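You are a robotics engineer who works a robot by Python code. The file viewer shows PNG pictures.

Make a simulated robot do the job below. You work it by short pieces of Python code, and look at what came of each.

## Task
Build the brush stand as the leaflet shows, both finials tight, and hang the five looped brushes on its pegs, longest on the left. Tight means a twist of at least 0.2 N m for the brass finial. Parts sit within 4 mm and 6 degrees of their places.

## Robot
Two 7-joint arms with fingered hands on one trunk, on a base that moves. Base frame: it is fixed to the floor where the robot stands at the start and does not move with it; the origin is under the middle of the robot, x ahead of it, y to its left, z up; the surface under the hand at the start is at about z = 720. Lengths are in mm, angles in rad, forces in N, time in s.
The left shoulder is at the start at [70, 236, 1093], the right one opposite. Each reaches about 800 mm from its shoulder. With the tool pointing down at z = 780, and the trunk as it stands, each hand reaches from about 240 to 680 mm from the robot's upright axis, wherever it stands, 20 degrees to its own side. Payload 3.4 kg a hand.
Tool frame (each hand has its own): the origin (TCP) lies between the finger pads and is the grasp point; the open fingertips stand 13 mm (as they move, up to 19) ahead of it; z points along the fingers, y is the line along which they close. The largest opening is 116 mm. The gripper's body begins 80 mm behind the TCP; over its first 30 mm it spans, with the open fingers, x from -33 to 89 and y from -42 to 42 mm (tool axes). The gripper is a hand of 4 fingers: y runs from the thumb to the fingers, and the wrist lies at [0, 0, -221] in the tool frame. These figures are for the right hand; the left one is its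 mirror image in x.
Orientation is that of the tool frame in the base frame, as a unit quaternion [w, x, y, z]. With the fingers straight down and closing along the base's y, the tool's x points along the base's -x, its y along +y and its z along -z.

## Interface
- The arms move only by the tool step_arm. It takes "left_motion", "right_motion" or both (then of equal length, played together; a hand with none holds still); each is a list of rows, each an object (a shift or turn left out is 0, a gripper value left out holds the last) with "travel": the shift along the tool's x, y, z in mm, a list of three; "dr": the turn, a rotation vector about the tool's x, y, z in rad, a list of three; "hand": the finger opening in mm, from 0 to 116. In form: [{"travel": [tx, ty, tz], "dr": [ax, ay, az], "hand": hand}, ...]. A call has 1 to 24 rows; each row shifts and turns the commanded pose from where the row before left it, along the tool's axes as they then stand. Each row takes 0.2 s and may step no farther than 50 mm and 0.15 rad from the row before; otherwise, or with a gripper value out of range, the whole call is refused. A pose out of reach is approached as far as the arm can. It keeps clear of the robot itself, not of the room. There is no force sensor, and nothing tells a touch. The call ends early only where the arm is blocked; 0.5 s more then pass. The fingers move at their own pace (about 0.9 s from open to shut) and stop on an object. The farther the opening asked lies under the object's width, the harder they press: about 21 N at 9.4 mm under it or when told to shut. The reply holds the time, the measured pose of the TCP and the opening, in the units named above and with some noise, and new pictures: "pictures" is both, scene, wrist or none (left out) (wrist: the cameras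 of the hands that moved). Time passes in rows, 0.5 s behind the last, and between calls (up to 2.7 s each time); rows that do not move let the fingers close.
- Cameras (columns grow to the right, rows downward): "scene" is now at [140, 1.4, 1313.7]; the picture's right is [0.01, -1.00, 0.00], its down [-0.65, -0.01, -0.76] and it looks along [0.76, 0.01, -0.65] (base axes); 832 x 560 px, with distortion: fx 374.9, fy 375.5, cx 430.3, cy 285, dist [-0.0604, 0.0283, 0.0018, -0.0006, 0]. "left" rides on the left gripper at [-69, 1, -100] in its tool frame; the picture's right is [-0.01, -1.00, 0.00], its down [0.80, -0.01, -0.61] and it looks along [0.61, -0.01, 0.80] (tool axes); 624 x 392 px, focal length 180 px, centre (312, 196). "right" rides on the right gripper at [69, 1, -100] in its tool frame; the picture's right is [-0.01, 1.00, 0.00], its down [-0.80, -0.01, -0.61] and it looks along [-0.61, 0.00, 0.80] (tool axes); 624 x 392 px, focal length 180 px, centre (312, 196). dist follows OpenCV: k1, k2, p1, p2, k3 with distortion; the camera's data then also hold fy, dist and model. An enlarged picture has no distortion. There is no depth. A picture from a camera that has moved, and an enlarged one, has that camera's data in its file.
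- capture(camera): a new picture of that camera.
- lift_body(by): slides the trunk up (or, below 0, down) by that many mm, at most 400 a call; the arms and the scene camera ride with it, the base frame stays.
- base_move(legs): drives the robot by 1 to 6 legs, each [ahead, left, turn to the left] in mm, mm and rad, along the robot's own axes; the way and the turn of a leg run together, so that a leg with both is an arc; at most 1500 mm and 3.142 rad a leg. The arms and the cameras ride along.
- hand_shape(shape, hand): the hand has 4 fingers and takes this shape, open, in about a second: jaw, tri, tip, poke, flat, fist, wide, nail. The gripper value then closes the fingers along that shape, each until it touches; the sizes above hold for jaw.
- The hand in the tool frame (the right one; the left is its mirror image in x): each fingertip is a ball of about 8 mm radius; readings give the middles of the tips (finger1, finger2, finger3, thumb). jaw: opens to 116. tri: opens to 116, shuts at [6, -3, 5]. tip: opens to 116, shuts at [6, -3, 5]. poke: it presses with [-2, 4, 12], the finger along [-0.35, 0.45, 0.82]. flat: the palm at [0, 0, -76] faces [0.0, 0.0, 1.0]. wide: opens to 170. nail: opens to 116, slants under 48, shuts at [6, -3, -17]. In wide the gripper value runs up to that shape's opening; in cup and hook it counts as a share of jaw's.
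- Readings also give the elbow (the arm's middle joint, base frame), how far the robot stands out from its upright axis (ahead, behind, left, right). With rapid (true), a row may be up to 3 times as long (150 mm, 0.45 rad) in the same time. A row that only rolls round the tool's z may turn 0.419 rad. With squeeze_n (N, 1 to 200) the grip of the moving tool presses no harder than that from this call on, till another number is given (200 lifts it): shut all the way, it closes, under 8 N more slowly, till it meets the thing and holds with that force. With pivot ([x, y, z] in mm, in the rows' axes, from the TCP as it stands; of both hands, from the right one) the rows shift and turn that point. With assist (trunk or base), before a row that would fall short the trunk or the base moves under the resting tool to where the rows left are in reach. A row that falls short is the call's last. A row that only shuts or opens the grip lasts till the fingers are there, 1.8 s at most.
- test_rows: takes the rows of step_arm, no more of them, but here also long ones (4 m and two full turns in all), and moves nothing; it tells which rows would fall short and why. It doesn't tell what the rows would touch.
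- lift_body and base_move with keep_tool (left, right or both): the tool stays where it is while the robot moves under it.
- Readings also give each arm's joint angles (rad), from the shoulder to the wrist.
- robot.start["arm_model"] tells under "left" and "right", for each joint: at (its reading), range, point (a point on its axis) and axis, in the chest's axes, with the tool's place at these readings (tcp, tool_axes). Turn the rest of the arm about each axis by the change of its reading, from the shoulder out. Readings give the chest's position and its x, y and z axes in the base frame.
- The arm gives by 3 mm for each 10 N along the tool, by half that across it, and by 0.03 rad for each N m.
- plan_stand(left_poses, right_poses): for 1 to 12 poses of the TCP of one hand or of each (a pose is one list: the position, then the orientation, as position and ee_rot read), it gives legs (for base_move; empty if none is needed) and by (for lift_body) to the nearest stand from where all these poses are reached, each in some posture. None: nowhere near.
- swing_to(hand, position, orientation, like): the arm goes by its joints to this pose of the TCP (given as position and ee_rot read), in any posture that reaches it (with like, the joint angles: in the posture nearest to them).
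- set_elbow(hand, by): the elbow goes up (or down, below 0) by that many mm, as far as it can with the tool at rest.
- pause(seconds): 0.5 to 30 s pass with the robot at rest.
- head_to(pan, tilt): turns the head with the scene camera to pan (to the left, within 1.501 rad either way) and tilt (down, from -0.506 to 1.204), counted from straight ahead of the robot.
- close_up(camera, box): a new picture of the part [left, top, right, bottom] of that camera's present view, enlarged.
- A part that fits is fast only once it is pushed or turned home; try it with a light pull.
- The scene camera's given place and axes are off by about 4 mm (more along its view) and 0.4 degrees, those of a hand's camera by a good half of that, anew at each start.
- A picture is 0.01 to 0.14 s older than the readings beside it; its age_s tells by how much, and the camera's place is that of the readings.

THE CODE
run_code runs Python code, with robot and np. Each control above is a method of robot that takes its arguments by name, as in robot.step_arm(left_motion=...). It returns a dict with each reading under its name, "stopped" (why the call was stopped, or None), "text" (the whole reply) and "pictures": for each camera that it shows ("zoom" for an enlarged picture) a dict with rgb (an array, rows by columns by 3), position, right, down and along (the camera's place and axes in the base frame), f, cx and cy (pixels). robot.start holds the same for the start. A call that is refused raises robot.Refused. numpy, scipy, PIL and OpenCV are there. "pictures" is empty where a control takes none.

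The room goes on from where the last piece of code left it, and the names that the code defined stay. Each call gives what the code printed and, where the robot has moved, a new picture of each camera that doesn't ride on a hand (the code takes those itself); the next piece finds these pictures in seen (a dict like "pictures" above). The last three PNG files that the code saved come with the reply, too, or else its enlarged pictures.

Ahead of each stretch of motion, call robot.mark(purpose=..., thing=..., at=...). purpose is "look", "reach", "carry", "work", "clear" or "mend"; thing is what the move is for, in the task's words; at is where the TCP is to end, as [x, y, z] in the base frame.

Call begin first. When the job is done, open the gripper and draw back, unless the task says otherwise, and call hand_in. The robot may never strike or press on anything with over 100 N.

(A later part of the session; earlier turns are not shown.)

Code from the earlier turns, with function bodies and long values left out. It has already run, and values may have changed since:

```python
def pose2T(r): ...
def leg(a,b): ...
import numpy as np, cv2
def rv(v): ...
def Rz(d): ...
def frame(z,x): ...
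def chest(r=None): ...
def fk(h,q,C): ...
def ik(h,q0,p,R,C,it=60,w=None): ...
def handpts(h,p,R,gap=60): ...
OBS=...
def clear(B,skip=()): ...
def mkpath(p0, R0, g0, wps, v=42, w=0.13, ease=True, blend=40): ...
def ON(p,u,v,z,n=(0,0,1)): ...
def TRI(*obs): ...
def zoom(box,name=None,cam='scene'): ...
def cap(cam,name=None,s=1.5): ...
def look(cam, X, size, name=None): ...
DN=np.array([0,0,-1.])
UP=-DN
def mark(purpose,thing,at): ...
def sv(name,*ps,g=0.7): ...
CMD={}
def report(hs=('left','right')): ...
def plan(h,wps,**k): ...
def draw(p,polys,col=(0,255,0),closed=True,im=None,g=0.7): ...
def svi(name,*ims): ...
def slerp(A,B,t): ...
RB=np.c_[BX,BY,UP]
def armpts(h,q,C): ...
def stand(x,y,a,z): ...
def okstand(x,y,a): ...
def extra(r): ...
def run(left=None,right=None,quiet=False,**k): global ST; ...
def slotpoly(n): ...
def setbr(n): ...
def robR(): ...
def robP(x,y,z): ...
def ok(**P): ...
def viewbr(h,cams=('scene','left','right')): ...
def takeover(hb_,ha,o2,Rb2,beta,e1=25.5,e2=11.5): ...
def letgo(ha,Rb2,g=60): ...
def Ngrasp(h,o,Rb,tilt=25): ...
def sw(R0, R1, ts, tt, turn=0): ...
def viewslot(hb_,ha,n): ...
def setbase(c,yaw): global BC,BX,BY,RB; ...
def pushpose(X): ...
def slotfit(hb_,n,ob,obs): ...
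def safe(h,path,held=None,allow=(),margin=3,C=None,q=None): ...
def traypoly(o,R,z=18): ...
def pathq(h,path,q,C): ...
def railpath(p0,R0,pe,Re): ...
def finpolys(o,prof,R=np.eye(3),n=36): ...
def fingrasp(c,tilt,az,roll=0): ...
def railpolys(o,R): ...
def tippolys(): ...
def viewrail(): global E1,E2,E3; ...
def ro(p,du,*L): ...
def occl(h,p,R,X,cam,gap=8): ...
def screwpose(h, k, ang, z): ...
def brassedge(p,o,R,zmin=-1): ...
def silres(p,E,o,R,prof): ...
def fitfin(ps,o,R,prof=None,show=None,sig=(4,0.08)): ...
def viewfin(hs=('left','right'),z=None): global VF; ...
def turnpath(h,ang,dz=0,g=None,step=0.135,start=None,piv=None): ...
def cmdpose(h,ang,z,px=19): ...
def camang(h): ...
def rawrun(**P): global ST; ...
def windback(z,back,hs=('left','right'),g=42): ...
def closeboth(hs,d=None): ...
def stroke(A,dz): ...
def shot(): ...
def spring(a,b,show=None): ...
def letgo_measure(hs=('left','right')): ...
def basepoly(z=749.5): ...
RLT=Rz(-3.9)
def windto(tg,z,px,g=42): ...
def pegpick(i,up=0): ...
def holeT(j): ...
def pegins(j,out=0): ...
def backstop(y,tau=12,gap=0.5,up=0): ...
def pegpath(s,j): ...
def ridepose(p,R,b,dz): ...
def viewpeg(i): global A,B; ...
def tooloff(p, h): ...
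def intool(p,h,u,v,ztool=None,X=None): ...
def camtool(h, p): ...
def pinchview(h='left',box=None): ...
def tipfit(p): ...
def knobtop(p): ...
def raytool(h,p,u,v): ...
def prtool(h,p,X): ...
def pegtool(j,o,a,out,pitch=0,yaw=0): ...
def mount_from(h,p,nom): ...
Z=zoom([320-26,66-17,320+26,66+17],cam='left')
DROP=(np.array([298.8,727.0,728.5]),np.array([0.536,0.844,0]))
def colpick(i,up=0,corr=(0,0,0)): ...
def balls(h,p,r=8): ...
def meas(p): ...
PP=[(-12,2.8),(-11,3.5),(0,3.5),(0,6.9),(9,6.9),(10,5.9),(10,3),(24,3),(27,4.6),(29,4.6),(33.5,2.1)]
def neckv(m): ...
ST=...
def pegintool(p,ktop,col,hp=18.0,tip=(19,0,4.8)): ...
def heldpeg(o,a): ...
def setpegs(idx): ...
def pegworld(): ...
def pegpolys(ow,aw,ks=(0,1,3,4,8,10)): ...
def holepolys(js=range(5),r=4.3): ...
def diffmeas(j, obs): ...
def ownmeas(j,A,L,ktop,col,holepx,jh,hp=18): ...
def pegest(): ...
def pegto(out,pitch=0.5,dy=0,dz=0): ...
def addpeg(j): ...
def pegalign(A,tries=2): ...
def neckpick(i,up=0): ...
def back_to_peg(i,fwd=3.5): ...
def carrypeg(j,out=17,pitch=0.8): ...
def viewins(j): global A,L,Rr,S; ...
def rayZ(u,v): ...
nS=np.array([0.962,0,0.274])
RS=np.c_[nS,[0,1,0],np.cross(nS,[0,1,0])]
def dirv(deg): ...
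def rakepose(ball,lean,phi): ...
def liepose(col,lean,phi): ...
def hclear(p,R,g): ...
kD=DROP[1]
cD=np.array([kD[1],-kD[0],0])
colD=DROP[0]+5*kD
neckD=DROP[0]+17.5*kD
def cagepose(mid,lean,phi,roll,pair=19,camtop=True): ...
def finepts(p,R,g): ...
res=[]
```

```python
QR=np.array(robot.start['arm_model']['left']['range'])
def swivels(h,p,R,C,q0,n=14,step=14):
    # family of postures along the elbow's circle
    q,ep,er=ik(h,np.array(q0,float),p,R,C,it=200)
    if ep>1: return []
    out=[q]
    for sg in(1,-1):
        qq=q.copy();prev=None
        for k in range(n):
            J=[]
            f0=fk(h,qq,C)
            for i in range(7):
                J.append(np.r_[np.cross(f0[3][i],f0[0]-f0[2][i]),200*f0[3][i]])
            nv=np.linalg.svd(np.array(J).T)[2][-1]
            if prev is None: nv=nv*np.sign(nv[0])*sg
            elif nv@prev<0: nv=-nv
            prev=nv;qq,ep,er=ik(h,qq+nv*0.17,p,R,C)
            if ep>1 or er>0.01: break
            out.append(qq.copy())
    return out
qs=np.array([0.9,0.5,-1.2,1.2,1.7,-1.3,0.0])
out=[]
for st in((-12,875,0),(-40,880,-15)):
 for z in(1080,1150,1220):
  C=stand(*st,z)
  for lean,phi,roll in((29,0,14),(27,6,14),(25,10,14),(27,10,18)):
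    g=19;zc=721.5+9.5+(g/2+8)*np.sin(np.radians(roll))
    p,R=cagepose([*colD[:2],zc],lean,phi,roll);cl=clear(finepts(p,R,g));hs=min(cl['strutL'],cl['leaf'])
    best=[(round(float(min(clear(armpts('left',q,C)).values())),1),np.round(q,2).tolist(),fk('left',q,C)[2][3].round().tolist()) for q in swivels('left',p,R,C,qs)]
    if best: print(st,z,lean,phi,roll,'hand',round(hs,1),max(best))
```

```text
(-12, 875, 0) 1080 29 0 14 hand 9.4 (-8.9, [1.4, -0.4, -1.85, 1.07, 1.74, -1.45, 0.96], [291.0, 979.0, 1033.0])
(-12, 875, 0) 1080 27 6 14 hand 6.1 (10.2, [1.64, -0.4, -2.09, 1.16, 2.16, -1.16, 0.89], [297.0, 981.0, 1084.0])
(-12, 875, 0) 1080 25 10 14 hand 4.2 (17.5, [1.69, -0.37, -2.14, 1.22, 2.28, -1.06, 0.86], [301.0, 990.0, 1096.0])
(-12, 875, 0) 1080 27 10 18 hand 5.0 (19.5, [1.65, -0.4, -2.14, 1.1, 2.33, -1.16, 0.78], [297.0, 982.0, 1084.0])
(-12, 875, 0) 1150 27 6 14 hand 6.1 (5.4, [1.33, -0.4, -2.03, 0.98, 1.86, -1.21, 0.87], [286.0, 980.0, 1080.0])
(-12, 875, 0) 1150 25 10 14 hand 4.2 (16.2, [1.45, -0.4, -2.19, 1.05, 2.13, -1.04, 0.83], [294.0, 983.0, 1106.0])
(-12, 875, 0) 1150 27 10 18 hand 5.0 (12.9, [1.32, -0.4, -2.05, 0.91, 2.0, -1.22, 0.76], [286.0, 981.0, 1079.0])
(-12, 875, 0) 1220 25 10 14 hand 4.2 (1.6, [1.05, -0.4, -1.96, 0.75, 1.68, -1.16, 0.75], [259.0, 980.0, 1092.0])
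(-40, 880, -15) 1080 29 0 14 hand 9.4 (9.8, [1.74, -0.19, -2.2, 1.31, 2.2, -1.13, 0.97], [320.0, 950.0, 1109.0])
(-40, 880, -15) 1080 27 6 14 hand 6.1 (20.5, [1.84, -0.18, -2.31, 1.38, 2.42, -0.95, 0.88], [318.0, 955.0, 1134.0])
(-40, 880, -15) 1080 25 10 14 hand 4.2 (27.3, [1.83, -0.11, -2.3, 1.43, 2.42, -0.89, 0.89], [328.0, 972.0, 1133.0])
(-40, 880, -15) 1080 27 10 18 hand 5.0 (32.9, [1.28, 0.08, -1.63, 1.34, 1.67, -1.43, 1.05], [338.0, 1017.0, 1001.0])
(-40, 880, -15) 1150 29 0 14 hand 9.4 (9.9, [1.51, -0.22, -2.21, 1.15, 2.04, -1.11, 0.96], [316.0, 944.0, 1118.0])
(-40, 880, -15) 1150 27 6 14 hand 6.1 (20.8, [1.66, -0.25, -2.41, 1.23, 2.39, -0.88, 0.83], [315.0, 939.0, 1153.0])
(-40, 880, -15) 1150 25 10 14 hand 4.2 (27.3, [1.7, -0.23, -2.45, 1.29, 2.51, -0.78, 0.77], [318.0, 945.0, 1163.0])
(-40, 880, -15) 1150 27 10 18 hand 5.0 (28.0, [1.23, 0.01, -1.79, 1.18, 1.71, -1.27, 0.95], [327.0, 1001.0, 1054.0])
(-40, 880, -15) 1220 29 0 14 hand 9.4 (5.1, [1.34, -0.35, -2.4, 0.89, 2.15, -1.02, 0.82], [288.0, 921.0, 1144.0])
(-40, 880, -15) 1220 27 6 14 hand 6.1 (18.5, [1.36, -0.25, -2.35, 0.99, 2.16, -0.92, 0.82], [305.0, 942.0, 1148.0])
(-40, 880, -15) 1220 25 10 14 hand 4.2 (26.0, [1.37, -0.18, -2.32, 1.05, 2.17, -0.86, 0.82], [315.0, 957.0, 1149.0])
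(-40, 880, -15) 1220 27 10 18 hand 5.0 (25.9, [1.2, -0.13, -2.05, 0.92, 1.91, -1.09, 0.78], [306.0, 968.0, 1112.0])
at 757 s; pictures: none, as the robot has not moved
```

```python
def armcl(h,q,C):
    cl=clear(armpts(h,q,C));k=min(cl,key=cl.get);return round(float(cl[k])),k
def simkeep(h,q,p,R,st0,st1,n=12):
    worst=(1e9,'')
    for t in np.linspace(0,1,n):
        s=np.array(st0)+(np.array(st1)-np.array(st0))*t;C=stand(*s);q,ep,er=ik(h,q,p,R,C);worst=min(worst,armcl(h,q,C))
        if ep>2: print('unreach',h,t,ep)
    return q,worst
def simpath(h,q,path,C,fine=True):
    worst={};err=0;lim=9
    for i,(p,R,g) in enumerate(path):
        q,ep,er=ik(h,q,p,R,C);err=max(err,ep,er*200);lim=min(lim,np.min(np.minimum(q-QR[:,0],QR[:,1]-q)))
        for nm,B in(('hand',finepts(p,R,g) if h=='left' else handpts(h,p,R,g)),('arm',armpts(h,q,C))):
            for n,d in clear(B).items():
                if d<worst.get(nm+'-'+n,(25,))[0]: worst[nm+'-'+n]=(round(float(d)),i)
    print('  ',h,len(path),'err',round(err,1),'lim',round(lim,2),'q',np.round(q,2).tolist(),'elbow',fk(h,q,C)[2][3].round(),worst);return q
a0_=pose2T(ST);st0=[a0_[0],a0_[1],np.degrees(a0_[2]),chest()[0][2]];print(st0)
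Pw=cagepose([353,905,850],0,15,0)
p0,R0=CMD['left'];p1=p0+RLT@[2.5,0,0]
out_path=[(p1,R0,0),(p1,R0,17)]+mkpath(p1,R0,17,[(p1+RLT@[-30,0,3],R0,17),(p1+[-62,60,28],slerp(R0,Pw[1],0.05),17),(np.array([335,860,1050]),slerp(R0,Pw[1],0.2),18),(np.array([345,915,960]),slerp(R0,Pw[1],0.75),19),(*Pw,20)],blend=25)
qL=simpath('left',np.array(ST['left_joint angles']),out_path,chest())
def pinch1(up=0,dc=0,g=19): return (*cagepose(np.r_[colD[:2],721.5+9.5+17.5*np.sin(np.radians(14))+up]+dc*cD,27,5,14),g)
lane=mkpath(*Pw,20,[(*cagepose([353,830,785],0,10,3),20),(*cagepose([345,745,775],12,7,10),20),pinch1(22,6,20),pinch1()],v=30,blend=20)
drag=mkpath(*pinch1(),[(*cagepose([340,735,734],15,6,8),12),(*cagepose([352,790,733],0,10,0),12),(*cagepose([345,900,732],0,25,0),12),(*liepose([335,925,729],0,50),12)],v=20,blend=20)
pR,RR=backstop(-70,gap=14)
for st in((-45,880,-15),(-62,880,-25),(-75,885,-32)):
  for z in(1170,1230):
    st1=[*st,z];C=stand(*st1);print(st1,okstand(*st))
    q,w=simkeep('left',qL,*Pw,st0,st1);qr,wr=simkeep('right',np.array(ST['right_joint angles']),pR,RR,st0,st1);print('  keep',w,np.round(q,2).tolist(),wr,np.round(qr,2).tolist(),fk('right',qr,C)[2][3].round())
    q=simpath('left',q,lane,C);q=simpath('left',q,drag,C)
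```

```text
[np.float64(-101.9528519839981), np.float64(734.7053939997509), np.float64(11.787295188859634), np.float64(1309.5)]
   left 20 err 0.1 lim 0.32 q [0.7, 0.35, -1.0, 1.29, 0.99, -1.37, 0.49] elbow [  83. 1080. 1117.] {'hand-leaf': (13, 0), 'hand-railon': (10, 0), 'hand-pegin2': (25, 0), 'hand-pegin3': (-9, 0), 'arm-leaf': (18, 1)}
[-45, 880, -15, 1170] True
  keep (74, 'railon') [0.53, 0.73, -0.78, 2.16, 1.01, -1.64, 1.29] (98, 'wall') [1.52, 0.37, -1.2, 1.21, 1.28, -1.71, -0.99] [ 194.  494. 1168.]
   left 11 err 0.1 lim 0.33 q [0.78, -0.06, -1.2, 1.15, 0.94, -1.64, 0.87] elbow [260. 997. 985.] {'hand-pegin0': (4, 5), 'arm-pegin0': (-7, 5), 'hand-pegin1': (1, 6), 'arm-leaf': (-18, 9), 'arm-railon': (15, 6), 'arm-pegin1': (-5, 6), 'hand-strutL': (7, 10), 'hand-pegin2': (18, 7), 'arm-pegin2': (17, 7), 'hand-table': (3, 10), 'hand-plate': (1, 10)}
   left 16 err 0.2 lim 0.36 q [0.05, 1.06, -0.78, 1.91, 1.65, -0.59, 0.4] elbow [ 167. 1304. 1020.] {'hand-table': (1, 15), 'hand-strutL': (7, 0), 'hand-plate': (5, 0), 'arm-leaf': (-13, 0), 'hand-base': (17, 2), 'hand-trayin': (14, 3), 'hand-buLf': (21, 7)}
[-45, 880, -15, 1230] True
  keep (75, 'railon') [0.44, 0.73, -0.85, 2.06, 0.91, -1.49, 1.23] (98, 'wall') [1.42, 0.4, -1.24, 1.26, 1.23, -1.61, -0.97] [ 189.  488. 1200.]
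   left 11 err 0.1 lim 0.26 q [0.72, -0.14, -1.21, 0.91, 0.87, -1.49, 0.75] elbow [ 241.  980. 1037.] {'hand-pegin0': (4, 5), 'arm-pegin0': (-6, 5), 'hand-pegin1': (1, 6), 'arm-leaf': (-26, 10), 'arm-railon': (16, 6), 'arm-pegin1': (-4, 6), 'hand-strutL': (7, 10), 'hand-pegin2': (18, 7), 'arm-pegin2': (18, 7), 'hand-table': (3, 10), 'hand-plate': (1, 10)}
   left 16 err 0.2 lim 0.28 q [0.06, 0.92, -0.83, 1.69, 1.74, -0.58, 0.18] elbow [ 163. 1280. 1049.] {'hand-table': (1, 15), 'hand-strutL': (7, 0), 'hand-plate': (5, 0), 'arm-leaf': (-23, 0), 'hand-base': (17, 2), 'hand-trayin': (14, 3), 'hand-buLf': (21, 7)}
[-62, 880, -25, 1170] True
  keep (73, 'railon') [0.37, 1.01, -0.63, 2.26, 1.11, -1.5, 1.36] (98, 'wall') [1.61, -0.08, -1.23, 0.64, 1.26, -1.61, -1.25] [ 164.  569. 1192.]
   left 11 err 0.1 lim 0.29 q [0.73, 0.17, -1.12, 1.34, 0.96, -1.65, 0.95] elbow [ 281. 1003.  975.] {'hand-pegin0': (4, 5), 'arm-pegin0': (-7, 5), 'hand-pegin1': (1, 6), 'arm-railon': (14, 6), 'arm-pegin1': (-5, 6), 'hand-strutL': (7, 10), 'arm-leaf': (-5, 9), 'hand-pegin2': (18, 7), 'arm-pegin2': (16, 7), 'hand-table': (3, 10), 'hand-plate': (1, 10)}
   left 16 err 0.2 lim 0.38 q [-0.18, 1.27, -0.66, 1.97, 1.99, -0.37, 0.18] elbow [ 211. 1296. 1071.] {'hand-table': (1, 15), 'hand-strutL': (7, 0), 'hand-plate': (5, 0), 'arm-leaf': (0, 0), 'hand-base': (17, 2), 'hand-trayin': (14, 3), 'hand-buLf': (21, 7)}
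[-62, 880, -25, 1230] True
  keep (74, 'railon') [0.29, 0.98, -0.71, 2.16, 0.98, -1.37, 1.3] (98, 'wall') [1.5, -0.04, -1.27, 0.72, 1.22, -1.52, -1.21] [ 161.  558. 1220.]
   left 11 err 0.1 lim 0.4 q [0.67, 0.1, -1.13, 1.13, 0.9, -1.51, 0.85] elbow [ 264.  991. 1024.] {'hand-pegin0': (4, 5), 'arm-pegin0': (-7, 5), 'hand-pegin1': (1, 6), 'arm-railon': (15, 6), 'arm-pegin1': (-4, 6), 'hand-strutL': (7, 10), 'arm-leaf': (-19, 10), 'hand-pegin2': (18, 7), 'arm-pegin2': (17, 7), 'hand-table': (3, 10), 'hand-plate': (1, 10)}
   left 16 err 0.2 lim 0.52 q [-0.16, 1.07, -0.69, 1.74, 2.0, -0.44, 0.0] elbow [ 195. 1276. 1081.] {'hand-table': (1, 15), 'hand-strutL': (7, 0), 'hand-plate': (5, 0), 'arm-leaf': (-14, 0), 'hand-base': (17, 2), 'hand-trayin': (14, 3), 'hand-buLf': (21, 7)}
[-75, 885, -32, 1170] True
unreach right 0.9090909090909092 13.985486814814964
unreach right 1.0 34.36877266938392
  keep (73, 'railon') [0.22, 1.25, -0.51, 2.32, 1.2, -1.33, 1.41] (98, 'wall') [1.64, -0.27, -1.24, 0.43, 1.26, -1.54, -1.36] [ 125.  597. 1198.]
   left 11 err 0.1 lim 0.24 q [0.69, 0.32, -1.04, 1.44, 0.99, -1.65, 0.99] elbow [ 293. 1006.  973.] {'hand-pegin0': (4, 5), 'arm-pegin0': (-7, 5), 'hand-pegin1': (1, 6), 'arm-railon': (14, 6), 'arm-pegin1': (-6, 6), 'hand-strutL': (7, 10), 'hand-pegin2': (18, 7), 'arm-leaf': (1, 9), 'arm-pegin2': (15, 7), 'hand-table': (3, 10), 'hand-plate': (1, 10)}
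   left 16 err 0.2 lim 0.38 q [-0.53, 1.38, -0.41, 1.98, 2.46, -0.26, -0.22] elbow [ 241. 1280. 1103.] {'hand-table': (1, 15), 'hand-strutL': (7, 0), 'hand-plate': (5, 0), 'arm-leaf': (6, 0), 'hand-base': (17, 2), 'hand-trayin': (14, 3), 'hand-buLf': (21, 7)}
[-75, 885, -32, 1230] True
unreach right 0.9090909090909092 17.977670203282297
unreach right 1.0 48.864300263916924
  keep (73, 'railon') [0.16, 1.18, -0.62, 2.21, 1.05, -1.22, 1.37] (98, 'wall') [1.59, -0.4, -1.26, 0.09, 1.25, -1.4, -1.51] [ 130.  634. 1245.]
   left 11 err 0.1 lim 0.34 q [0.64, 0.25, -1.07, 1.24, 0.92, -1.51, 0.89] elbow [ 276.  995. 1021.] {'hand-pegin0': (4, 5), 'arm-pegin0': (-7, 5), 'hand-pegin1': (1, 6), 'arm-railon': (15, 6), 'arm-pegin1': (-5, 6), 'hand-strutL': (7, 10), 'hand-pegin2': (18, 7), 'arm-leaf': (-13, 10), 'arm-pegin2': (17, 7), 'hand-table': (3, 10), 'hand-plate': (1, 10)}
   left 16 err 0.2 lim 0.52 q [-0.39, 1.12, -0.5, 1.76, 2.21, -0.38, -0.17] elbow [ 211. 1268. 1099.] {'hand-table': (1, 15), 'hand-strutL': (7, 0), 'hand-plate': (5, 0), 'arm-leaf': (-8, 0), 'hand-base': (17, 2), 'hand-trayin': (14, 3), 'hand-buLf': (21, 7)}
at 757 s; pictures: none, as the robot has not moved
```

```python
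Pw=cagepose([350,915,815],0,15,0)
out_path=[(p1,R0,0),(p1,R0,17)]+mkpath(p1,R0,17,[(p1+RLT@[-30,0,3],R0,17),(p1+[-62,60,28],slerp(R0,Pw[1],0.05),17),(np.array([335,860,1050]),slerp(R0,Pw[1],0.2),18),(np.array([345,920,950]),slerp(R0,Pw[1],0.75),19),(*Pw,20)],blend=25)
qL=simpath('left',np.array(ST['left_joint angles']),out_path,chest())
lane=mkpath(*Pw,20,[(*cagepose([350,850,762],0,10,0),20),(*cagepose([350,775,756],0,6,2),20),(*cagepose([338,728,755],14,5,6),20),pinch1(17,4,20),pinch1()],v=30,blend=15)
drag=mkpath(*pinch1(),[(*cagepose([338,728,734],14,5,6),12),(*cagepose([350,780,733],0,8,0),12),(*cagepose([348,900,732],0,22,0),12),(*liepose([340,925,729],0,50),12)],v=20,blend=15)
for st in((-55,880,-21),(-62,882,-25)):
  for z in(1090,1140):
    st1=[*st,z];C=stand(*st1);print(st1,okstand(*st))
    q0_,w=simkeep('left',qL,*Pw,st0,st1);qr,wr=simkeep('right',np.array(ST['right_joint angles']),pR,RR,st0,st1);print('  keep',w,np.round(q0_,2).tolist(),fk('left',q0_,C)[2][3].round(),wr,np.round(qr,2).tolist(),fk('right',qr,C)[2][3].round())
    fam=swivels('left',*Pw,C,q0_);e0=fk('left',q0_,C)[2][3][2]
    for de in(0,110,200):
        q=min(fam,key=lambda q:abs(fk('left',q,C)[2][3][2]-e0-de));print(' de',de,np.round(q,2).tolist())
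        q=simpath('left',q,lane,C);q=simpath('left',q,drag,C)
```

```text
left 20 err 0.1 lim 0.32 q [0.67, 0.33, -1.02, 1.19, 0.98, -1.28, 0.42] elbow [  79. 1074. 1111.] {'hand-leaf': (13, 0), 'hand-railon': (10, 0), 'hand-pegin2': (25, 0), 'hand-pegin3': (-9, 0), 'arm-leaf': (18, 1)}
[-55, 880, -21, 1090] True
  keep (77, 'railon') [0.51, 0.93, -0.62, 2.3, 1.19, -1.66, 1.38] [ 266. 1234.  948.] (98, 'wall') [1.74, 0.03, -1.18, 0.72, 1.3, -1.76, -1.21] [ 180.  557. 1147.]
 de 0 [0.51, 0.93, -0.62, 2.3, 1.19, -1.66, 1.38]
   left 12 err 0.1 lim 0.17 q [0.84, 0.11, -1.11, 1.45, 1.06, -1.82, 1.04] elbow [ 294. 1004.  918.] {'arm-leaf': (13, 3), 'hand-strutL': (7, 11), 'arm-pegin0': (20, 5), 'arm-pegin1': (17, 7), 'hand-table': (3, 11), 'arm-pegin2': (23, 8), 'hand-plate': (1, 11)}
   left 16 err 0.1 lim 0.21 q [-0.14, 1.4, -0.53, 2.17, 1.83, -0.46, 0.51] elbow [ 202. 1320. 1026.] {'hand-table': (1, 15), 'hand-strutL': (7, 3), 'hand-plate': (5, 0), 'arm-leaf': (18, 6), 'hand-base': (19, 2), 'hand-trayin': (16, 4), 'hand-buLf': (21, 7)}
 de 110 [1.34, 1.17, -1.53, 2.3, 1.42, -1.25, 1.49]
   left 12 err 0.1 lim 0.25 q [1.26, 0.2, -1.61, 1.45, 1.54, -1.45, 1.15] elbow [ 344. 1008. 1005.] {'arm-leaf': (13, 3), 'hand-strutL': (7, 11), 'arm-pegin0': (19, 5), 'arm-pegin1': (17, 7), 'hand-table': (3, 11), 'arm-pegin2': (22, 8), 'hand-plate': (1, 11)}
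   left 16 err 0.1 lim 0.28 q [0.97, 1.48, -1.7, 2.17, 2.04, -0.33, 0.38] elbow [ 228. 1313. 1057.] {'hand-table': (1, 15), 'hand-strutL': (7, 3), 'hand-plate': (5, 0), 'arm-leaf': (18, 5), 'hand-base': (19, 2), 'hand-trayin': (16, 4), 'hand-buLf': (21, 7)}
 de 200 [2.0, 1.08, -2.23, 2.3, 1.56, -0.98, 1.52]
   left 12 err 0.1 lim 0.25 q [1.56, 0.13, -1.98, 1.45, 1.89, -1.18, 1.1] elbow [ 351.  987. 1076.] {'arm-leaf': (13, 3), 'hand-strutL': (7, 11), 'arm-pegin0': (17, 7), 'arm-pegin1': (17, 7), 'hand-table': (3, 11), 'arm-pegin2': (23, 8), 'hand-plate': (1, 11)}
   left 16 err 0.1 lim 0.06 q [1.6, 1.44, -2.36, 2.17, 2.2, -0.27, 0.26] elbow [ 240. 1307. 1072.] {'hand-table': (1, 15), 'hand-strutL': (7, 3), 'hand-plate': (5, 0), 'arm-leaf': (18, 5), 'hand-base': (19, 2), 'hand-trayin': (16, 4), 'arm-pegin0': (24, 2), 'hand-buLf': (21, 7)}
[-55, 880, -21, 1140] True
  keep (78, 'leaf') [0.42, 0.94, -0.69, 2.24, 1.07, -1.53, 1.33] [ 253. 1240.  989.] (98, 'wall') [1.63, 0.1, -1.21, 0.87, 1.28, -1.7, -1.14] [ 178.  537. 1167.]
 de 0 [0.42, 0.94, -0.69, 2.24, 1.07, -1.53, 1.33]
   left 12 err 0.1 lim 0.27 q [0.77, 0.09, -1.12, 1.34, 0.97, -1.72, 0.96] elbow [ 279. 1003.  953.] {'arm-leaf': (-1, 10), 'hand-strutL': (7, 11), 'arm-pegin0': (20, 5), 'arm-pegin1': (18, 7), 'hand-table': (3, 11), 'arm-pegin2': (24, 8), 'hand-plate': (1, 11)}
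   left 16 err 0.1 lim 0.31 q [-0.11, 1.25, -0.63, 2.03, 1.79, -0.48, 0.4] elbow [ 194. 1309. 1036.] {'hand-table': (1, 15), 'hand-strutL': (7, 3), 'hand-plate': (5, 0), 'arm-leaf': (3, 0), 'hand-base': (19, 2), 'hand-trayin': (16, 4), 'hand-buLf': (21, 7)}
 de 110 [1.26, 1.14, -1.61, 2.24, 1.29, -1.14, 1.49]
   left 12 err 0.1 lim 0.31 q [1.17, 0.16, -1.66, 1.34, 1.48, -1.38, 1.09] elbow [ 333. 1001. 1033.] {'arm-leaf': (13, 3), 'hand-strutL': (7, 11), 'arm-pegin0': (19, 5), 'arm-pegin1': (17, 7), 'hand-table': (3, 11), 'arm-pegin2': (23, 8), 'hand-plate': (1, 11)}
   left 16 err 0.1 lim 0.4 q [0.81, 1.37, -1.66, 2.03, 2.21, -0.27, 0.13] elbow [ 241. 1300. 1081.] {'hand-table': (1, 15), 'hand-strutL': (7, 3), 'hand-plate': (5, 0), 'arm-leaf': (18, 5), 'hand-base': (19, 2), 'hand-trayin': (16, 4), 'hand-buLf': (21, 7)}
 de 200 [1.9, 1.01, -2.31, 2.24, 1.43, -0.85, 1.56]
   left 12 err 0.1 lim 0.27 q [1.45, 0.09, -2.02, 1.34, 1.84, -1.12, 1.06] elbow [ 344.  978. 1095.] {'arm-leaf': (13, 3), 'hand-strutL': (7, 11), 'arm-pegin0': (17, 7), 'arm-pegin1': (17, 7), 'hand-table': (3, 11), 'arm-pegin2': (23, 8), 'hand-plate': (1, 11)}
   left 16 err 0.1 lim 0.03 q [1.09, 1.35, -1.96, 2.03, 2.39, -0.23, -0.01] elbow [ 251. 1295. 1091.] {'hand-table': (1, 15), 'hand-strutL': (7, 3), 'hand-plate': (5, 0), 'arm-leaf': (18, 5), 'hand-base': (19, 2), 'hand-trayin': (16, 4), 'arm-pegin0': (23, 2), 'hand-buLf': (21, 7)}
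[-62, 882, -25, 1090] True
unreach right 1.0 3.057596561995595
  keep (77, 'railon') [0.44, 1.06, -0.56, 2.33, 1.24, -1.58, 1.4] [ 272. 1241.  968.] (98, 'wall') [1.85, -0.32, -1.19, 0.13, 1.3, -1.66, -1.48] [ 161.  639. 1171.]
 de 0 [0.44, 1.06, -0.56, 2.33, 1.24, -1.58, 1.4]
   left 12 err 0.1 lim 0.17 q [0.83, 0.2, -1.07, 1.51, 1.07, -1.82, 1.07] elbow [ 301. 1005.  916.] {'arm-leaf': (13, 3), 'hand-strutL': (7, 11), 'arm-pegin0': (20, 5), 'arm-pegin1': (17, 7), 'hand-table': (3, 11), 'arm-pegin2': (23, 8), 'hand-plate': (1, 11)}
   left 16 err 0.2 lim 0.21 q [-0.19, 1.56, -0.57, 2.19, 2.15, -0.3, 0.27] elbow [ 232. 1307. 1068.] {'hand-table': (1, 15), 'hand-strutL': (7, 3), 'hand-plate': (5, 0), 'arm-leaf': (18, 6), 'hand-base': (19, 2), 'hand-trayin': (16, 4), 'hand-buLf': (21, 7)}
 de 110 [1.53, 1.28, -1.72, 2.33, 1.45, -1.18, 1.5]
   left 12 err 0.1 lim 0.21 q [1.35, 0.29, -1.73, 1.51, 1.64, -1.35, 1.17] elbow [ 358. 1003. 1029.] {'arm-leaf': (13, 3), 'hand-strutL': (7, 11), 'arm-pegin0': (19, 5), 'arm-pegin1': (17, 7), 'hand-table': (3, 11), 'arm-pegin2': (22, 8), 'hand-plate': (1, 11)}
   left 16 err 0.1 lim 0.25 q [1.2, 1.57, -1.96, 2.19, 2.17, -0.3, 0.25] elbow [ 234. 1306. 1070.] {'hand-table': (1, 15), 'hand-strutL': (7, 3), 'hand-plate': (5, 0), 'arm-leaf': (18, 5), 'hand-base': (19, 2), 'hand-trayin': (16, 4), 'hand-buLf': (21, 7)}
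 de 200 [1.98, 1.22, -2.2, 2.33, 1.52, -1.04, 1.51]
   left 12 err 0.1 lim 0.21 q [1.55, 0.23, -1.98, 1.51, 1.87, -1.17, 1.14] elbow [ 360.  987. 1075.] {'arm-leaf': (13, 3), 'hand-strutL': (7, 11), 'arm-pegin0': (15, 7), 'arm-pegin1': (17, 7), 'hand-table': (3, 11), 'arm-pegin2': (22, 8), 'hand-plate': (1, 11)}
   left 16 err 0.2 lim 0.09 q [1.71, 1.56, -2.48, 2.19, 2.18, -0.29, 0.24] elbow [ 234. 1306. 1071.] {'hand-table': (1, 15), 'hand-strutL': (7, 3), 'hand-plate': (5, 0), 'arm-leaf': (19, 6), 'arm-pegin0': (21, 1), 'hand-base': (19, 2), 'hand-trayin': (16, 4), 'hand-buLf': (21, 7)}
[-62, 882, -25, 1140] True
  keep (78, 'leaf') [0.35, 1.06, -0.63, 2.28, 1.12, -1.46, 1.36] [ 261. 1245. 1008.] (98, 'wall') [1.68, -0.12, -1.21, 0.55, 1.27, -1.64, -1.29] [ 164.  582. 1181.]
 de 0 [0.35, 1.06, -0.63, 2.28, 1.12, -1.46, 1.36]
   left 12 err 0.1 lim 0.27 q [0.75, 0.18, -1.09, 1.41, 0.99, -1.72, 0.99] elbow [ 287. 1005.  951.] {'arm-leaf': (3, 10), 'hand-strutL': (7, 11), 'arm-pegin0': (20, 5), 'arm-pegin1': (18, 7), 'hand-table': (3, 11), 'arm-pegin2': (24, 8), 'hand-plate': (1, 11)}
   left 16 err 0.1 lim 0.31 q [-0.22, 1.35, -0.58, 2.05, 1.98, -0.37, 0.27] elbow [ 216. 1303. 1062.] {'hand-table': (1, 15), 'hand-strutL': (7, 3), 'hand-plate': (5, 0), 'arm-leaf': (7, 0), 'hand-base': (19, 2), 'hand-trayin': (16, 4), 'hand-buLf': (21, 7)}
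 de 110 [1.44, 1.24, -1.81, 2.28, 1.31, -1.07, 1.51]
   left 12 err 0.1 lim 0.27 q [1.27, 0.25, -1.77, 1.41, 1.59, -1.28, 1.12] elbow [ 349.  995. 1055.] {'arm-leaf': (13, 3), 'hand-strutL': (7, 11), 'arm-pegin0': (19, 7), 'arm-pegin1': (17, 7), 'hand-table': (3, 11), 'arm-pegin2': (22, 8), 'hand-plate': (1, 11)}
   left 16 err 0.2 lim 0.37 q [0.92, 1.44, -1.81, 2.05, 2.48, -0.22, -0.11] elbow [ 253. 1291. 1097.] {'hand-table': (1, 15), 'hand-strutL': (7, 3), 'hand-plate': (5, 0), 'arm-leaf': (18, 5), 'hand-base': (19, 2), 'hand-trayin': (16, 4), 'hand-buLf': (21, 7)}
 de 200 [1.88, 1.15, -2.28, 2.28, 1.39, -0.9, 1.55]
   left 12 err 0.1 lim 0.27 q [1.45, 0.19, -2.01, 1.41, 1.81, -1.11, 1.1] elbow [ 354.  978. 1096.] {'arm-leaf': (13, 3), 'hand-strutL': (7, 11), 'arm-pegin0': (14, 7), 'arm-pegin1': (17, 7), 'hand-table': (3, 11), 'arm-pegin2': (22, 8), 'hand-plate': (1, 11)}
   left 16 err 0.1 lim 0.04 q [1.08, 1.43, -1.98, 2.05, 2.57, -0.21, -0.19] elbow [ 257. 1288. 1101.] {'hand-table': (1, 15), 'hand-strutL': (7, 3), 'hand-plate': (5, 0), 'arm-leaf': (19, 5), 'arm-pegin0': (20, 1), 'hand-base': (19, 2), 'hand-trayin': (16, 4), 'hand-buLf': (21, 7)}
at 757 s; pictures: none, as the robot has not moved
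```

```python
Pw=cagepose([350,905,815],0,15,0)
out_path=[(p1,R0,0),(p1,R0,17)]+mkpath(p1,R0,17,[(p1+RLT@[-30,0,3],R0,17),(p1+[-62,60,30],slerp(R0,Pw[1],0.05),17),(np.array([335,860,1052]),slerp(R0,Pw[1],0.2),18),(np.array([347,918,950]),slerp(R0,Pw[1],0.75),19),(*Pw,20)],blend=25)
safe('left',out_path,allow=('hand-pegin3','hand-railon'))
pr=plan('right',[(*backstop(-62,gap=12),0),(*backstop(-45,gap=16,up=8),0)],v=10);safe('right',pr,allow=('hand-railon',))
st1=[-55,880,-21]
print([okstand(*(np.array(st0[:3])+(np.array(st1)-np.array(st0[:3]))*t)) for t in np.linspace(0,1,6)])
mark('clear','fifth peg',out_path[3][0])
run(left=out_path[:4],quiet=True)
mark('mend','dropped peg',Pw[0])
run(left=out_path[4:],right=pr,squeeze_n=200)
Z3=look('left',colD,110);sv('a.png',Z3,look('scene',holeT(2),240))
```

```text
left 20 rows; ik err 0.1 q [0.67, 0.31, -1.02, 1.19, 0.97, -1.28, 0.44] q2max 0.89 elbow [  80.8 1068.9 1109.7] {'hand-leaf': (13, 0), 'hand-railon': (9, 0), 'hand-pegin2': (25, 0), 'hand-pegin3': (-9, 0), 'arm-leaf': (18, 1)}
right 5 rows; ik err 0.2 q [1.25, 0.67, -1.25, 1.47, 1.13, -1.55, -0.55] q2max 0.75 elbow [ 264.7  412.1 1245.1] {'hand-railon': (5, 0), 'hand-finR': (23, 0), 'hand-pegin3': (26, 0)}
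[True, True, True, True, False, True]
left at [348.6 887.6 822.4] off cmd [-1.4 -0.2 -1.9] mrad [-1.9 -0.9  4.8] gap 19.2 q [0.64, 0.31, -0.98, 1.22, 0.93, -1.31, 0.44] elbow [  74.5 1067.3 1103.7]
right at [ 507.2  640.5 1047. ] off cmd [-0.2 -0.5 -0.5] mrad [-4.8 -1.4  0.5] gap 0.2 q [1.25, 0.68, -1.25, 1.5, 1.13, -1.56, -0.54] elbow [ 266.1  409.7 1244.8]
at 763 s; pictures: scene, a.png
```

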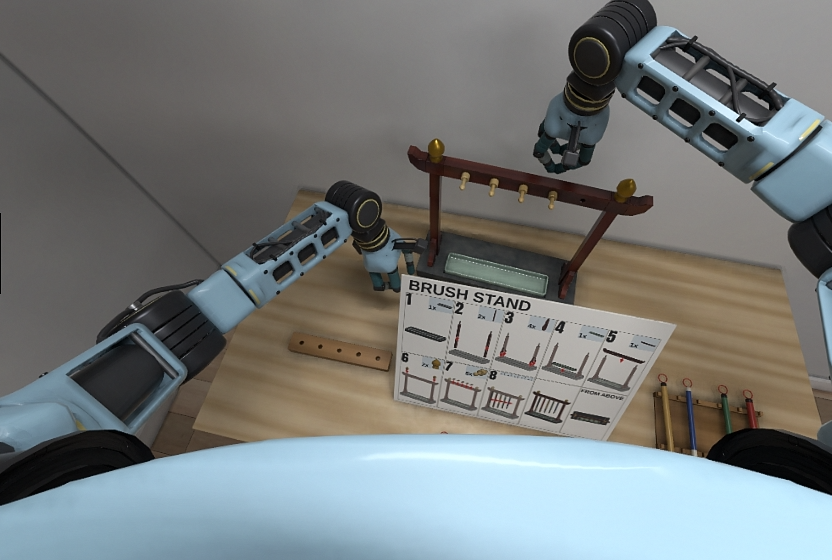

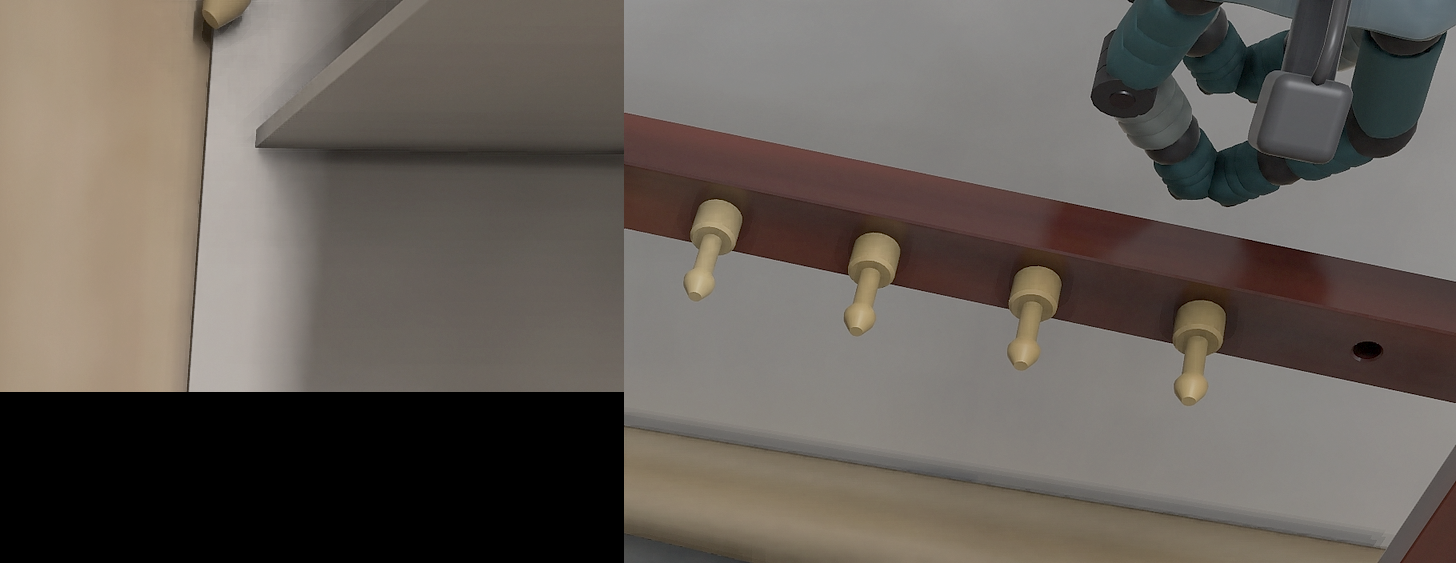

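```python
def legdist(x,y,a):
    M=Rz(a)[:2,:2];col=np.array([[-20,115],[-20,-115]])@M.T+[x,y]
    return [round(float(np.linalg.norm(np.maximum(np.abs((np.array(l)-[x,y])@M)-[263,228],0)))) for l in([40,1170],[-319,1172])]+[round(col[:,0].max())]
def arc(a,lg,n=6):
    out=[]
    for t in np.linspace(0,1,n):
        th=lg[2]*t;k=1 if abs(th)<1e-6 else np.sin(th/2)/(th/2);an=a[2]+th/2
        d=k*t*np.array([[np.cos(an),-np.sin(an)],[np.sin(an),np.cos(an)]])@lg[:2];out.append((a[0]+d[0],a[1]+d[1],np.degrees(a[2]+th)))
    return out
aa=pose2T(ST);lg=leg(aa,[-55,878,np.radians(-21)]);print(lg,[legdist(*s) for s in arc(aa,lg)])
assert min(min(legdist(*s)[:2]) for s in arc(aa,lg))>45
keep={h:CMD[h] for h in CMD}
ST=robot.base_move(legs=[lg],keep_tool='both');print(ST['stopped'],extra(ST),pose2T(ST));report()
sv('a.png',cap('scene'))
```

```text
[35.81601384253855, 148.71666028242834, -0.5722462538688966] [[169, 244, -98], [163, 197, -109], [150, 144, -111], [132, 86, -88], [108, 61, -62], [79, 89, -32]]
None [] [-56.3 873.4  -0.4]
left at [349.4 890.7 823.7] off cmd [-0.6  2.9 -0.6] mrad [-4.8  3.  -2.1] gap 19.2 q [0.19, 0.78, -0.82, 1.87, 0.77, -1.17, 1.13] elbow [ 210.7 1215.2 1105.1]
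right at [ 507.   642.4 1046.1] off cmd [-0.3  1.3 -1.4] mrad [-0.9  0.6 -3.6] gap 0.2 q [1.33, 0.11, -1.29, 1.0, 1.12, -1.47, -1.02] elbow [ 176.1  529.2 1251.1]
at 769 s; pictures: scene, a.png
```

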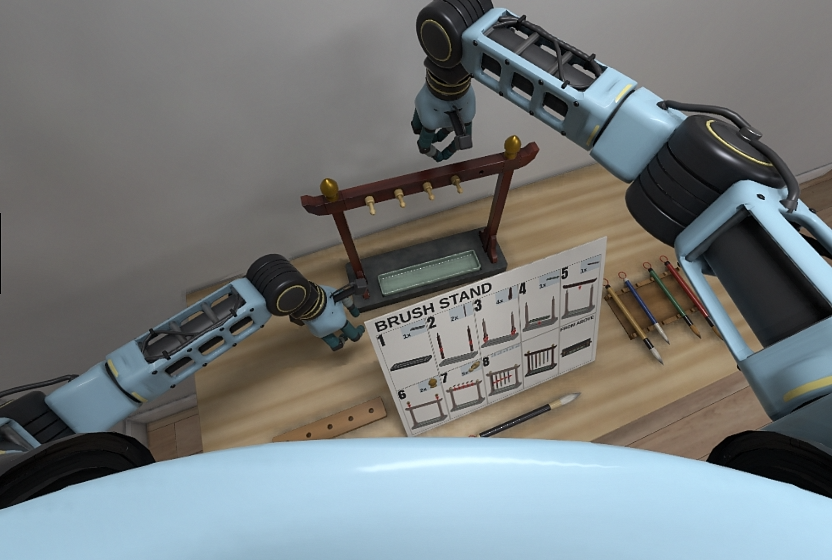

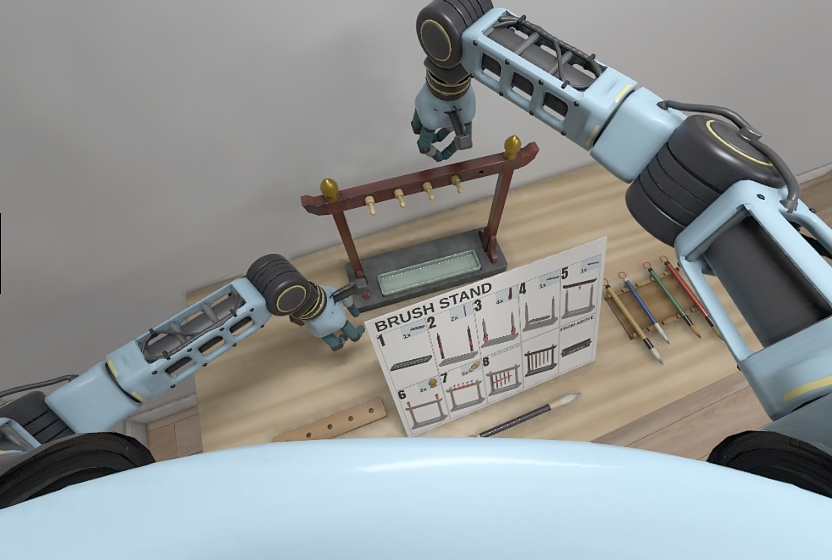

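```python
BK1=zoom([465,380,595,450]);BR1=zoom([590,245,730,370]);sv('b.png',BK1,BR1)
ST=robot.lift_body(by=-185,keep_tool='both');print(ST['stopped'],extra(ST),chest()[0]);report()
C=chest();q0_=np.array(ST['left_joint angles'])
lane=mkpath(*Pw,20,[(*cagepose([350,850,762],0,10,0),20),(*cagepose([350,775,756],0,6,2),20),(*cagepose([338,728,755],14,5,6),20),pinch1(17,4,20),pinch1()],v=30,blend=15)
fam=swivels('left',*Pw,C,q0_);e0=fk('left',q0_,C)[2][3][2]
for de in(0,60,110,160):
    q=min(fam,key=lambda q:abs(fk('left',q,C)[2][3][2]-e0-de));print(' de',de,np.round(q,2).tolist())
    q=simpath('left',q,lane,C)
```

```text
None [] [ -51.   874.9 1127. ]
left at [349.6 888.4 824. ] off cmd [-0.4  0.6 -0.3] mrad [-4.8  3.  -2.1] gap 19.2 q [0.38, 0.91, -0.62, 2.29, 1.07, -1.6, 1.34] elbow [ 254.3 1228.   966.6]
right at [ 507.   643.6 1048.5] off cmd [-0.4  2.6  1. ] mrad [-3.6  1.3 -3.9] gap 0.2 q [1.66, 0.02, -1.15, 0.85, 1.24, -1.76, -1.09] elbow [ 186.6  548.9 1164.2]
 de 0 [0.4, 0.88, -0.63, 2.27, 1.06, -1.62, 1.34]
   left 11 err 0.1 lim 0.21 q [0.76, 0.1, -1.09, 1.41, 0.96, -1.77, 0.99] elbow [ 282. 1003.  936.] {'arm-leaf': (4, 9), 'hand-strutL': (7, 10), 'arm-pegin0': (21, 5), 'arm-pegin1': (18, 6), 'hand-table': (3, 10), 'arm-pegin2': (24, 7), 'hand-plate': (1, 10)}
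 de 60 [0.78, 1.08, -1.05, 2.27, 1.21, -1.38, 1.45]
   left 11 err 0.1 lim 0.29 q [0.94, 0.17, -1.33, 1.41, 1.2, -1.62, 1.07] elbow [ 313. 1009.  971.] {'arm-leaf': (11, 9), 'hand-strutL': (7, 10), 'arm-pegin0': (21, 5), 'arm-pegin1': (17, 6), 'hand-table': (3, 10), 'arm-pegin2': (23, 7), 'hand-plate': (1, 10)}
 de 110 [1.22, 1.13, -1.52, 2.27, 1.3, -1.2, 1.51]
   left 11 err 0.1 lim 0.29 q [1.17, 0.2, -1.61, 1.41, 1.45, -1.42, 1.12] elbow [ 339. 1005. 1018.] {'arm-leaf': (14, 3), 'hand-strutL': (7, 10), 'arm-pegin0': (20, 4), 'arm-pegin1': (17, 6), 'hand-table': (3, 10), 'arm-pegin2': (22, 7), 'hand-plate': (1, 10)}
 de 160 [1.66, 1.1, -1.99, 2.27, 1.39, -1.02, 1.55]
   left 11 err 0.1 lim 0.29 q [1.38, 0.16, -1.88, 1.41, 1.7, -1.23, 1.12] elbow [ 351.  991. 1066.] {'arm-leaf': (14, 3), 'hand-strutL': (7, 10), 'arm-pegin0': (18, 7), 'arm-pegin1': (17, 6), 'hand-table': (3, 10), 'arm-pegin2': (22, 7), 'hand-plate': (1, 10)}
at 772 s; pictures: scene, b.png
```

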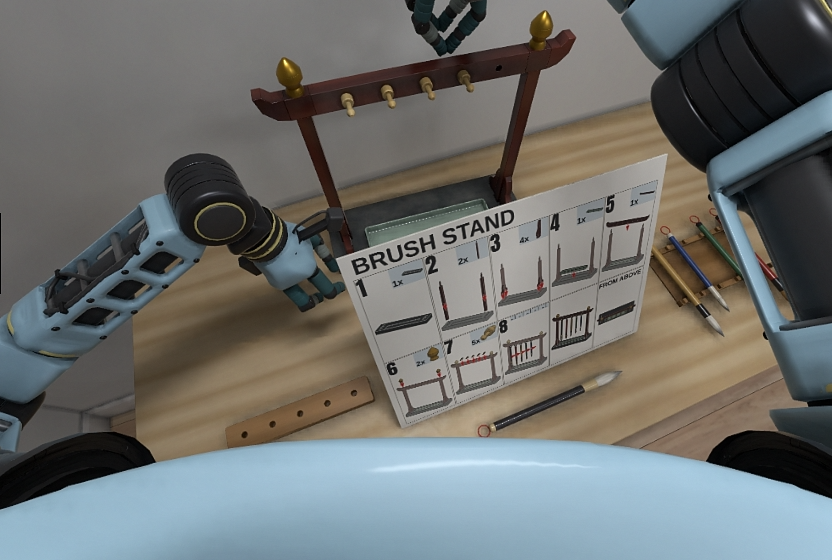

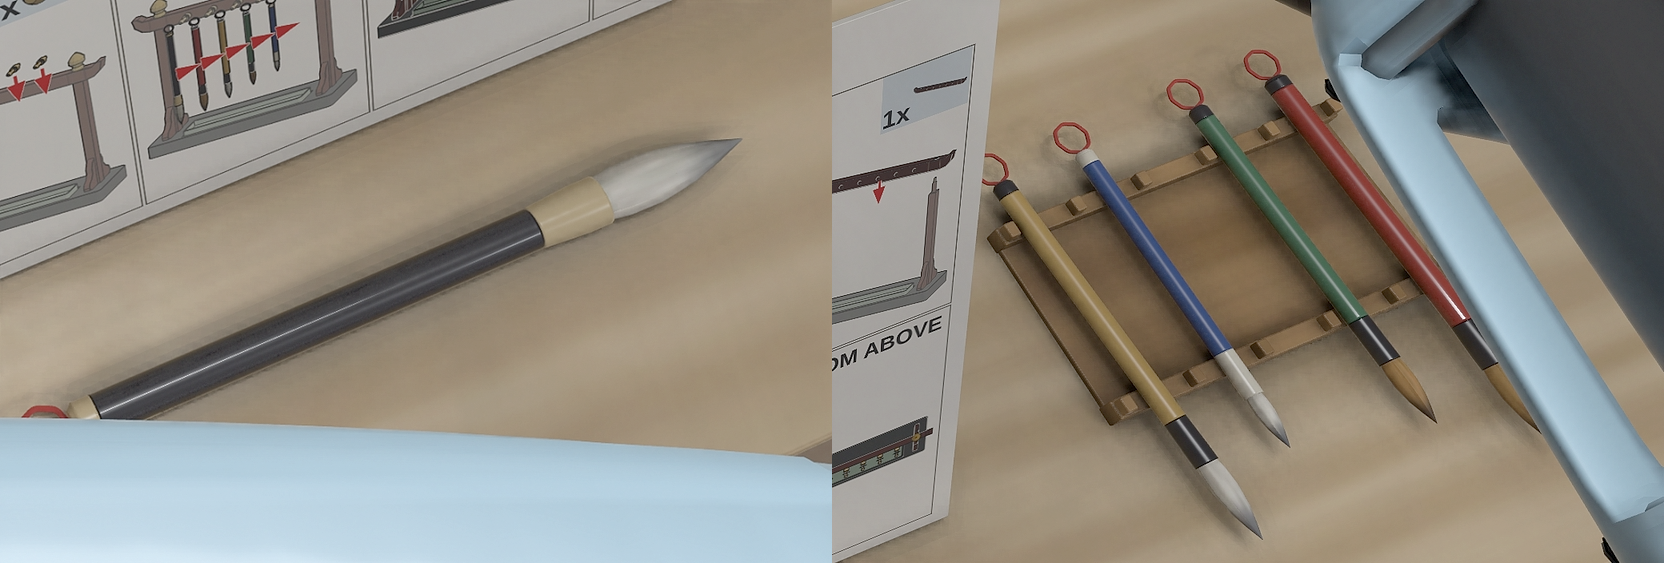

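```python
BK2=zoom([470,355,630,450]);BK2l=zoom([465,405,515,440]);BK2t=zoom([575,360,630,397])
ST=robot.set_elbow(hand='left',by=120);print(ST['stopped'],extra(ST));report(['left'])
part1=mkpath(*CMD['left'],20,[(*cagepose([350,850,764],0,10,0),20),(*cagepose([350,775,760],0,6,2),20)],v=28,blend=15)
simpath('left',np.array(ST['left_joint angles']),part1,chest());safe('left',part1)
mark('mend','dropped peg',pinch1()[0])
run(left=part1)
L=cap('left');Z4=look('left',colD+[10,10,0],130);sv('a.png',L,Z4);sv('b.png',BK2l,BK2t)
```

```text
None []
left at [348.8 890.7 823.4] off cmd [-1.2  2.9 -0.9] mrad [-4.8  3.  -2.1] gap 19.2 q [1.25, 1.16, -1.56, 2.29, 1.31, -1.18, 1.51] elbow [ 300.4 1247.  1084.5]
   left 7 err 0.3 lim 0.28 q [1.23, 0.48, -1.61, 1.74, 1.26, -1.32, 1.65] elbow [ 356. 1080. 1038.] {'arm-leaf': (14, 3), 'hand-strutL': (17, 4), 'arm-pegin0': (17, 6), 'arm-pegin1': (24, 6)}
left 7 rows; ik err 0.3 q [1.23, 0.48, -1.61, 1.74, 1.26, -1.32, 1.65] q2max 1.07 elbow [ 356.1 1080.2 1038.3] {'hand-table': (30, 6), 'hand-base': (28, 6), 'hand-buLf': (33, 3), 'hand-trayin': (28, 6), 'hand-strutL': (16, 4), 'hand-plate': (34, 6), 'arm-leaf': (14, 3), 'arm-pegin0': (17, 6), 'arm-pegin1': (24, 6)}
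left at [349.9 757.7 765.5] off cmd [-0.3  1.1 -1. ] mrad [-1.4  3.7 -0.5] gap 19.2 q [1.22, 0.5, -1.61, 1.76, 1.25, -1.32, 1.66] elbow [ 357.4 1080.3 1038.9]
at 776 s; pictures: scene, a.png, b.png
```

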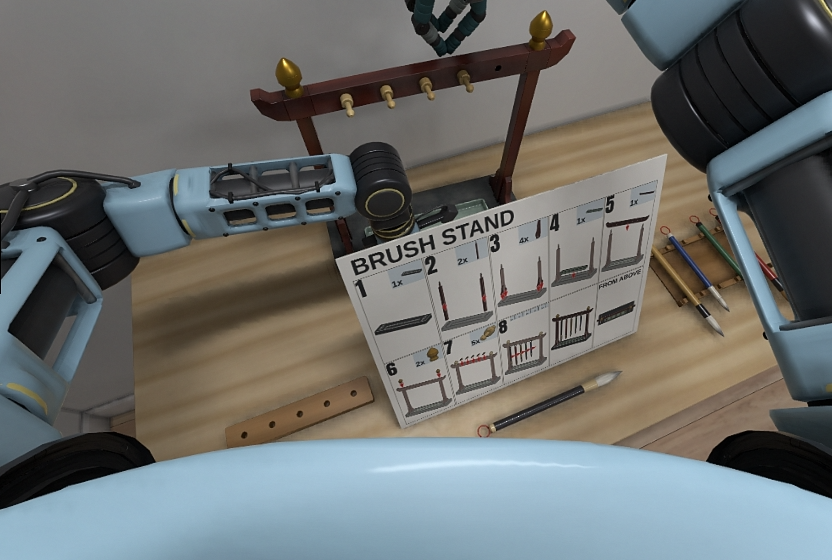

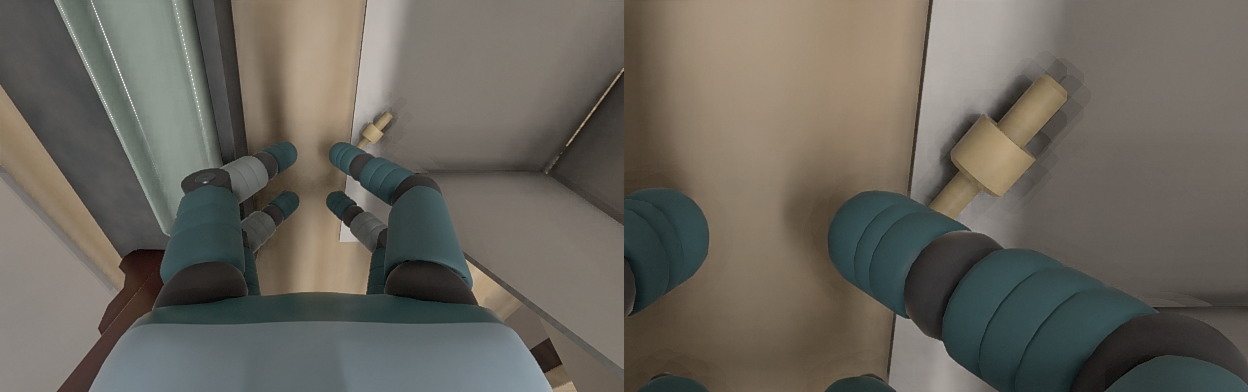

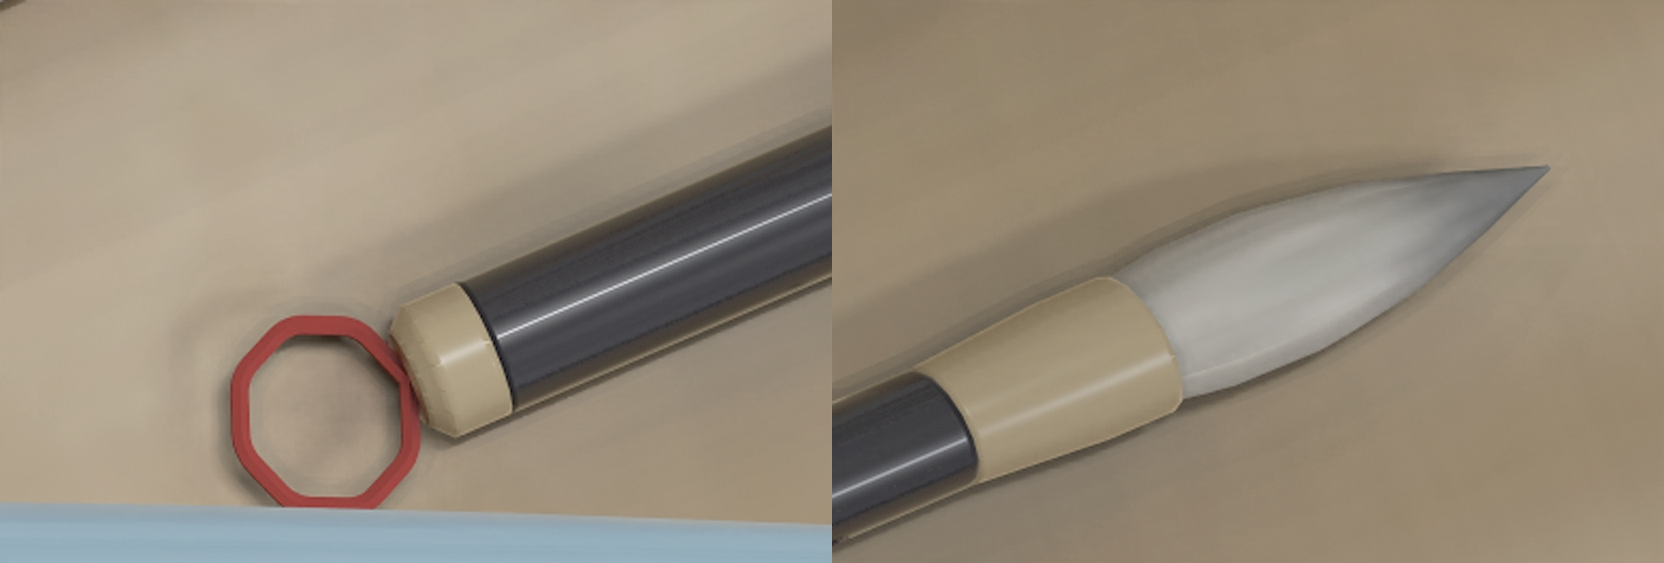

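```python
print(TRI((Z,324,149),(Z4,369,156)),TRI((Z,392.5,41),(Z4,430,86)))
Z5=look('left',colD-3*kD,55)
for z in(726,728.5,731):
    print(z,ON(Z4,369,156,z),ON(Z4,430,86,z))
def liepolys(col,k,ks=range(len(PP))): return finpolys(np.array(col)-5*np.array(k),[PP[i] for i in ks],frame(k,[0,0,1.]))
ims=[]
for z in(727,731):
    c_=ON(Z4,369,156,z);t_=ON(Z4,430,86,z);k_=(c_-t_)/np.linalg.norm(c_-t_);print(np.linalg.norm(c_-t_),np.degrees(np.arctan2(k_[0],k_[1])))
    ims.append(draw(Z5,liepolys(c_,k_,(0,1,3,4,5))))
svi('a.png',*ims)
print('plate edge',ON(L,366,0,722),ON(L,340,241,722),'base edge',ON(L,236,150,719.5),ON(L,233,0,719.5))
```

```text
(array([301.7, 732.4, 731.6]), array([0.3, 0.3])) (array([293.1, 719.4, 733.3]), array([0.3, 0.3]))
726 [299.9 733.7 726. ] [290.2 720.4 726. ]
728.5 [300.9 733.2 728.5] [291.3 720.1 728.5]
731 [301.8 732.6 731. ] [292.4 719.8 731. ]
16.35468220865181 36.159509724523126
15.895530254313247 36.15950972452304
plate edge [316.2 659.7 722. ] [314.1 853.8 722. ] base edge [410.2 748.7 719.5] [393.6 660.5 719.5]
at 776 s; pictures: a.png
```

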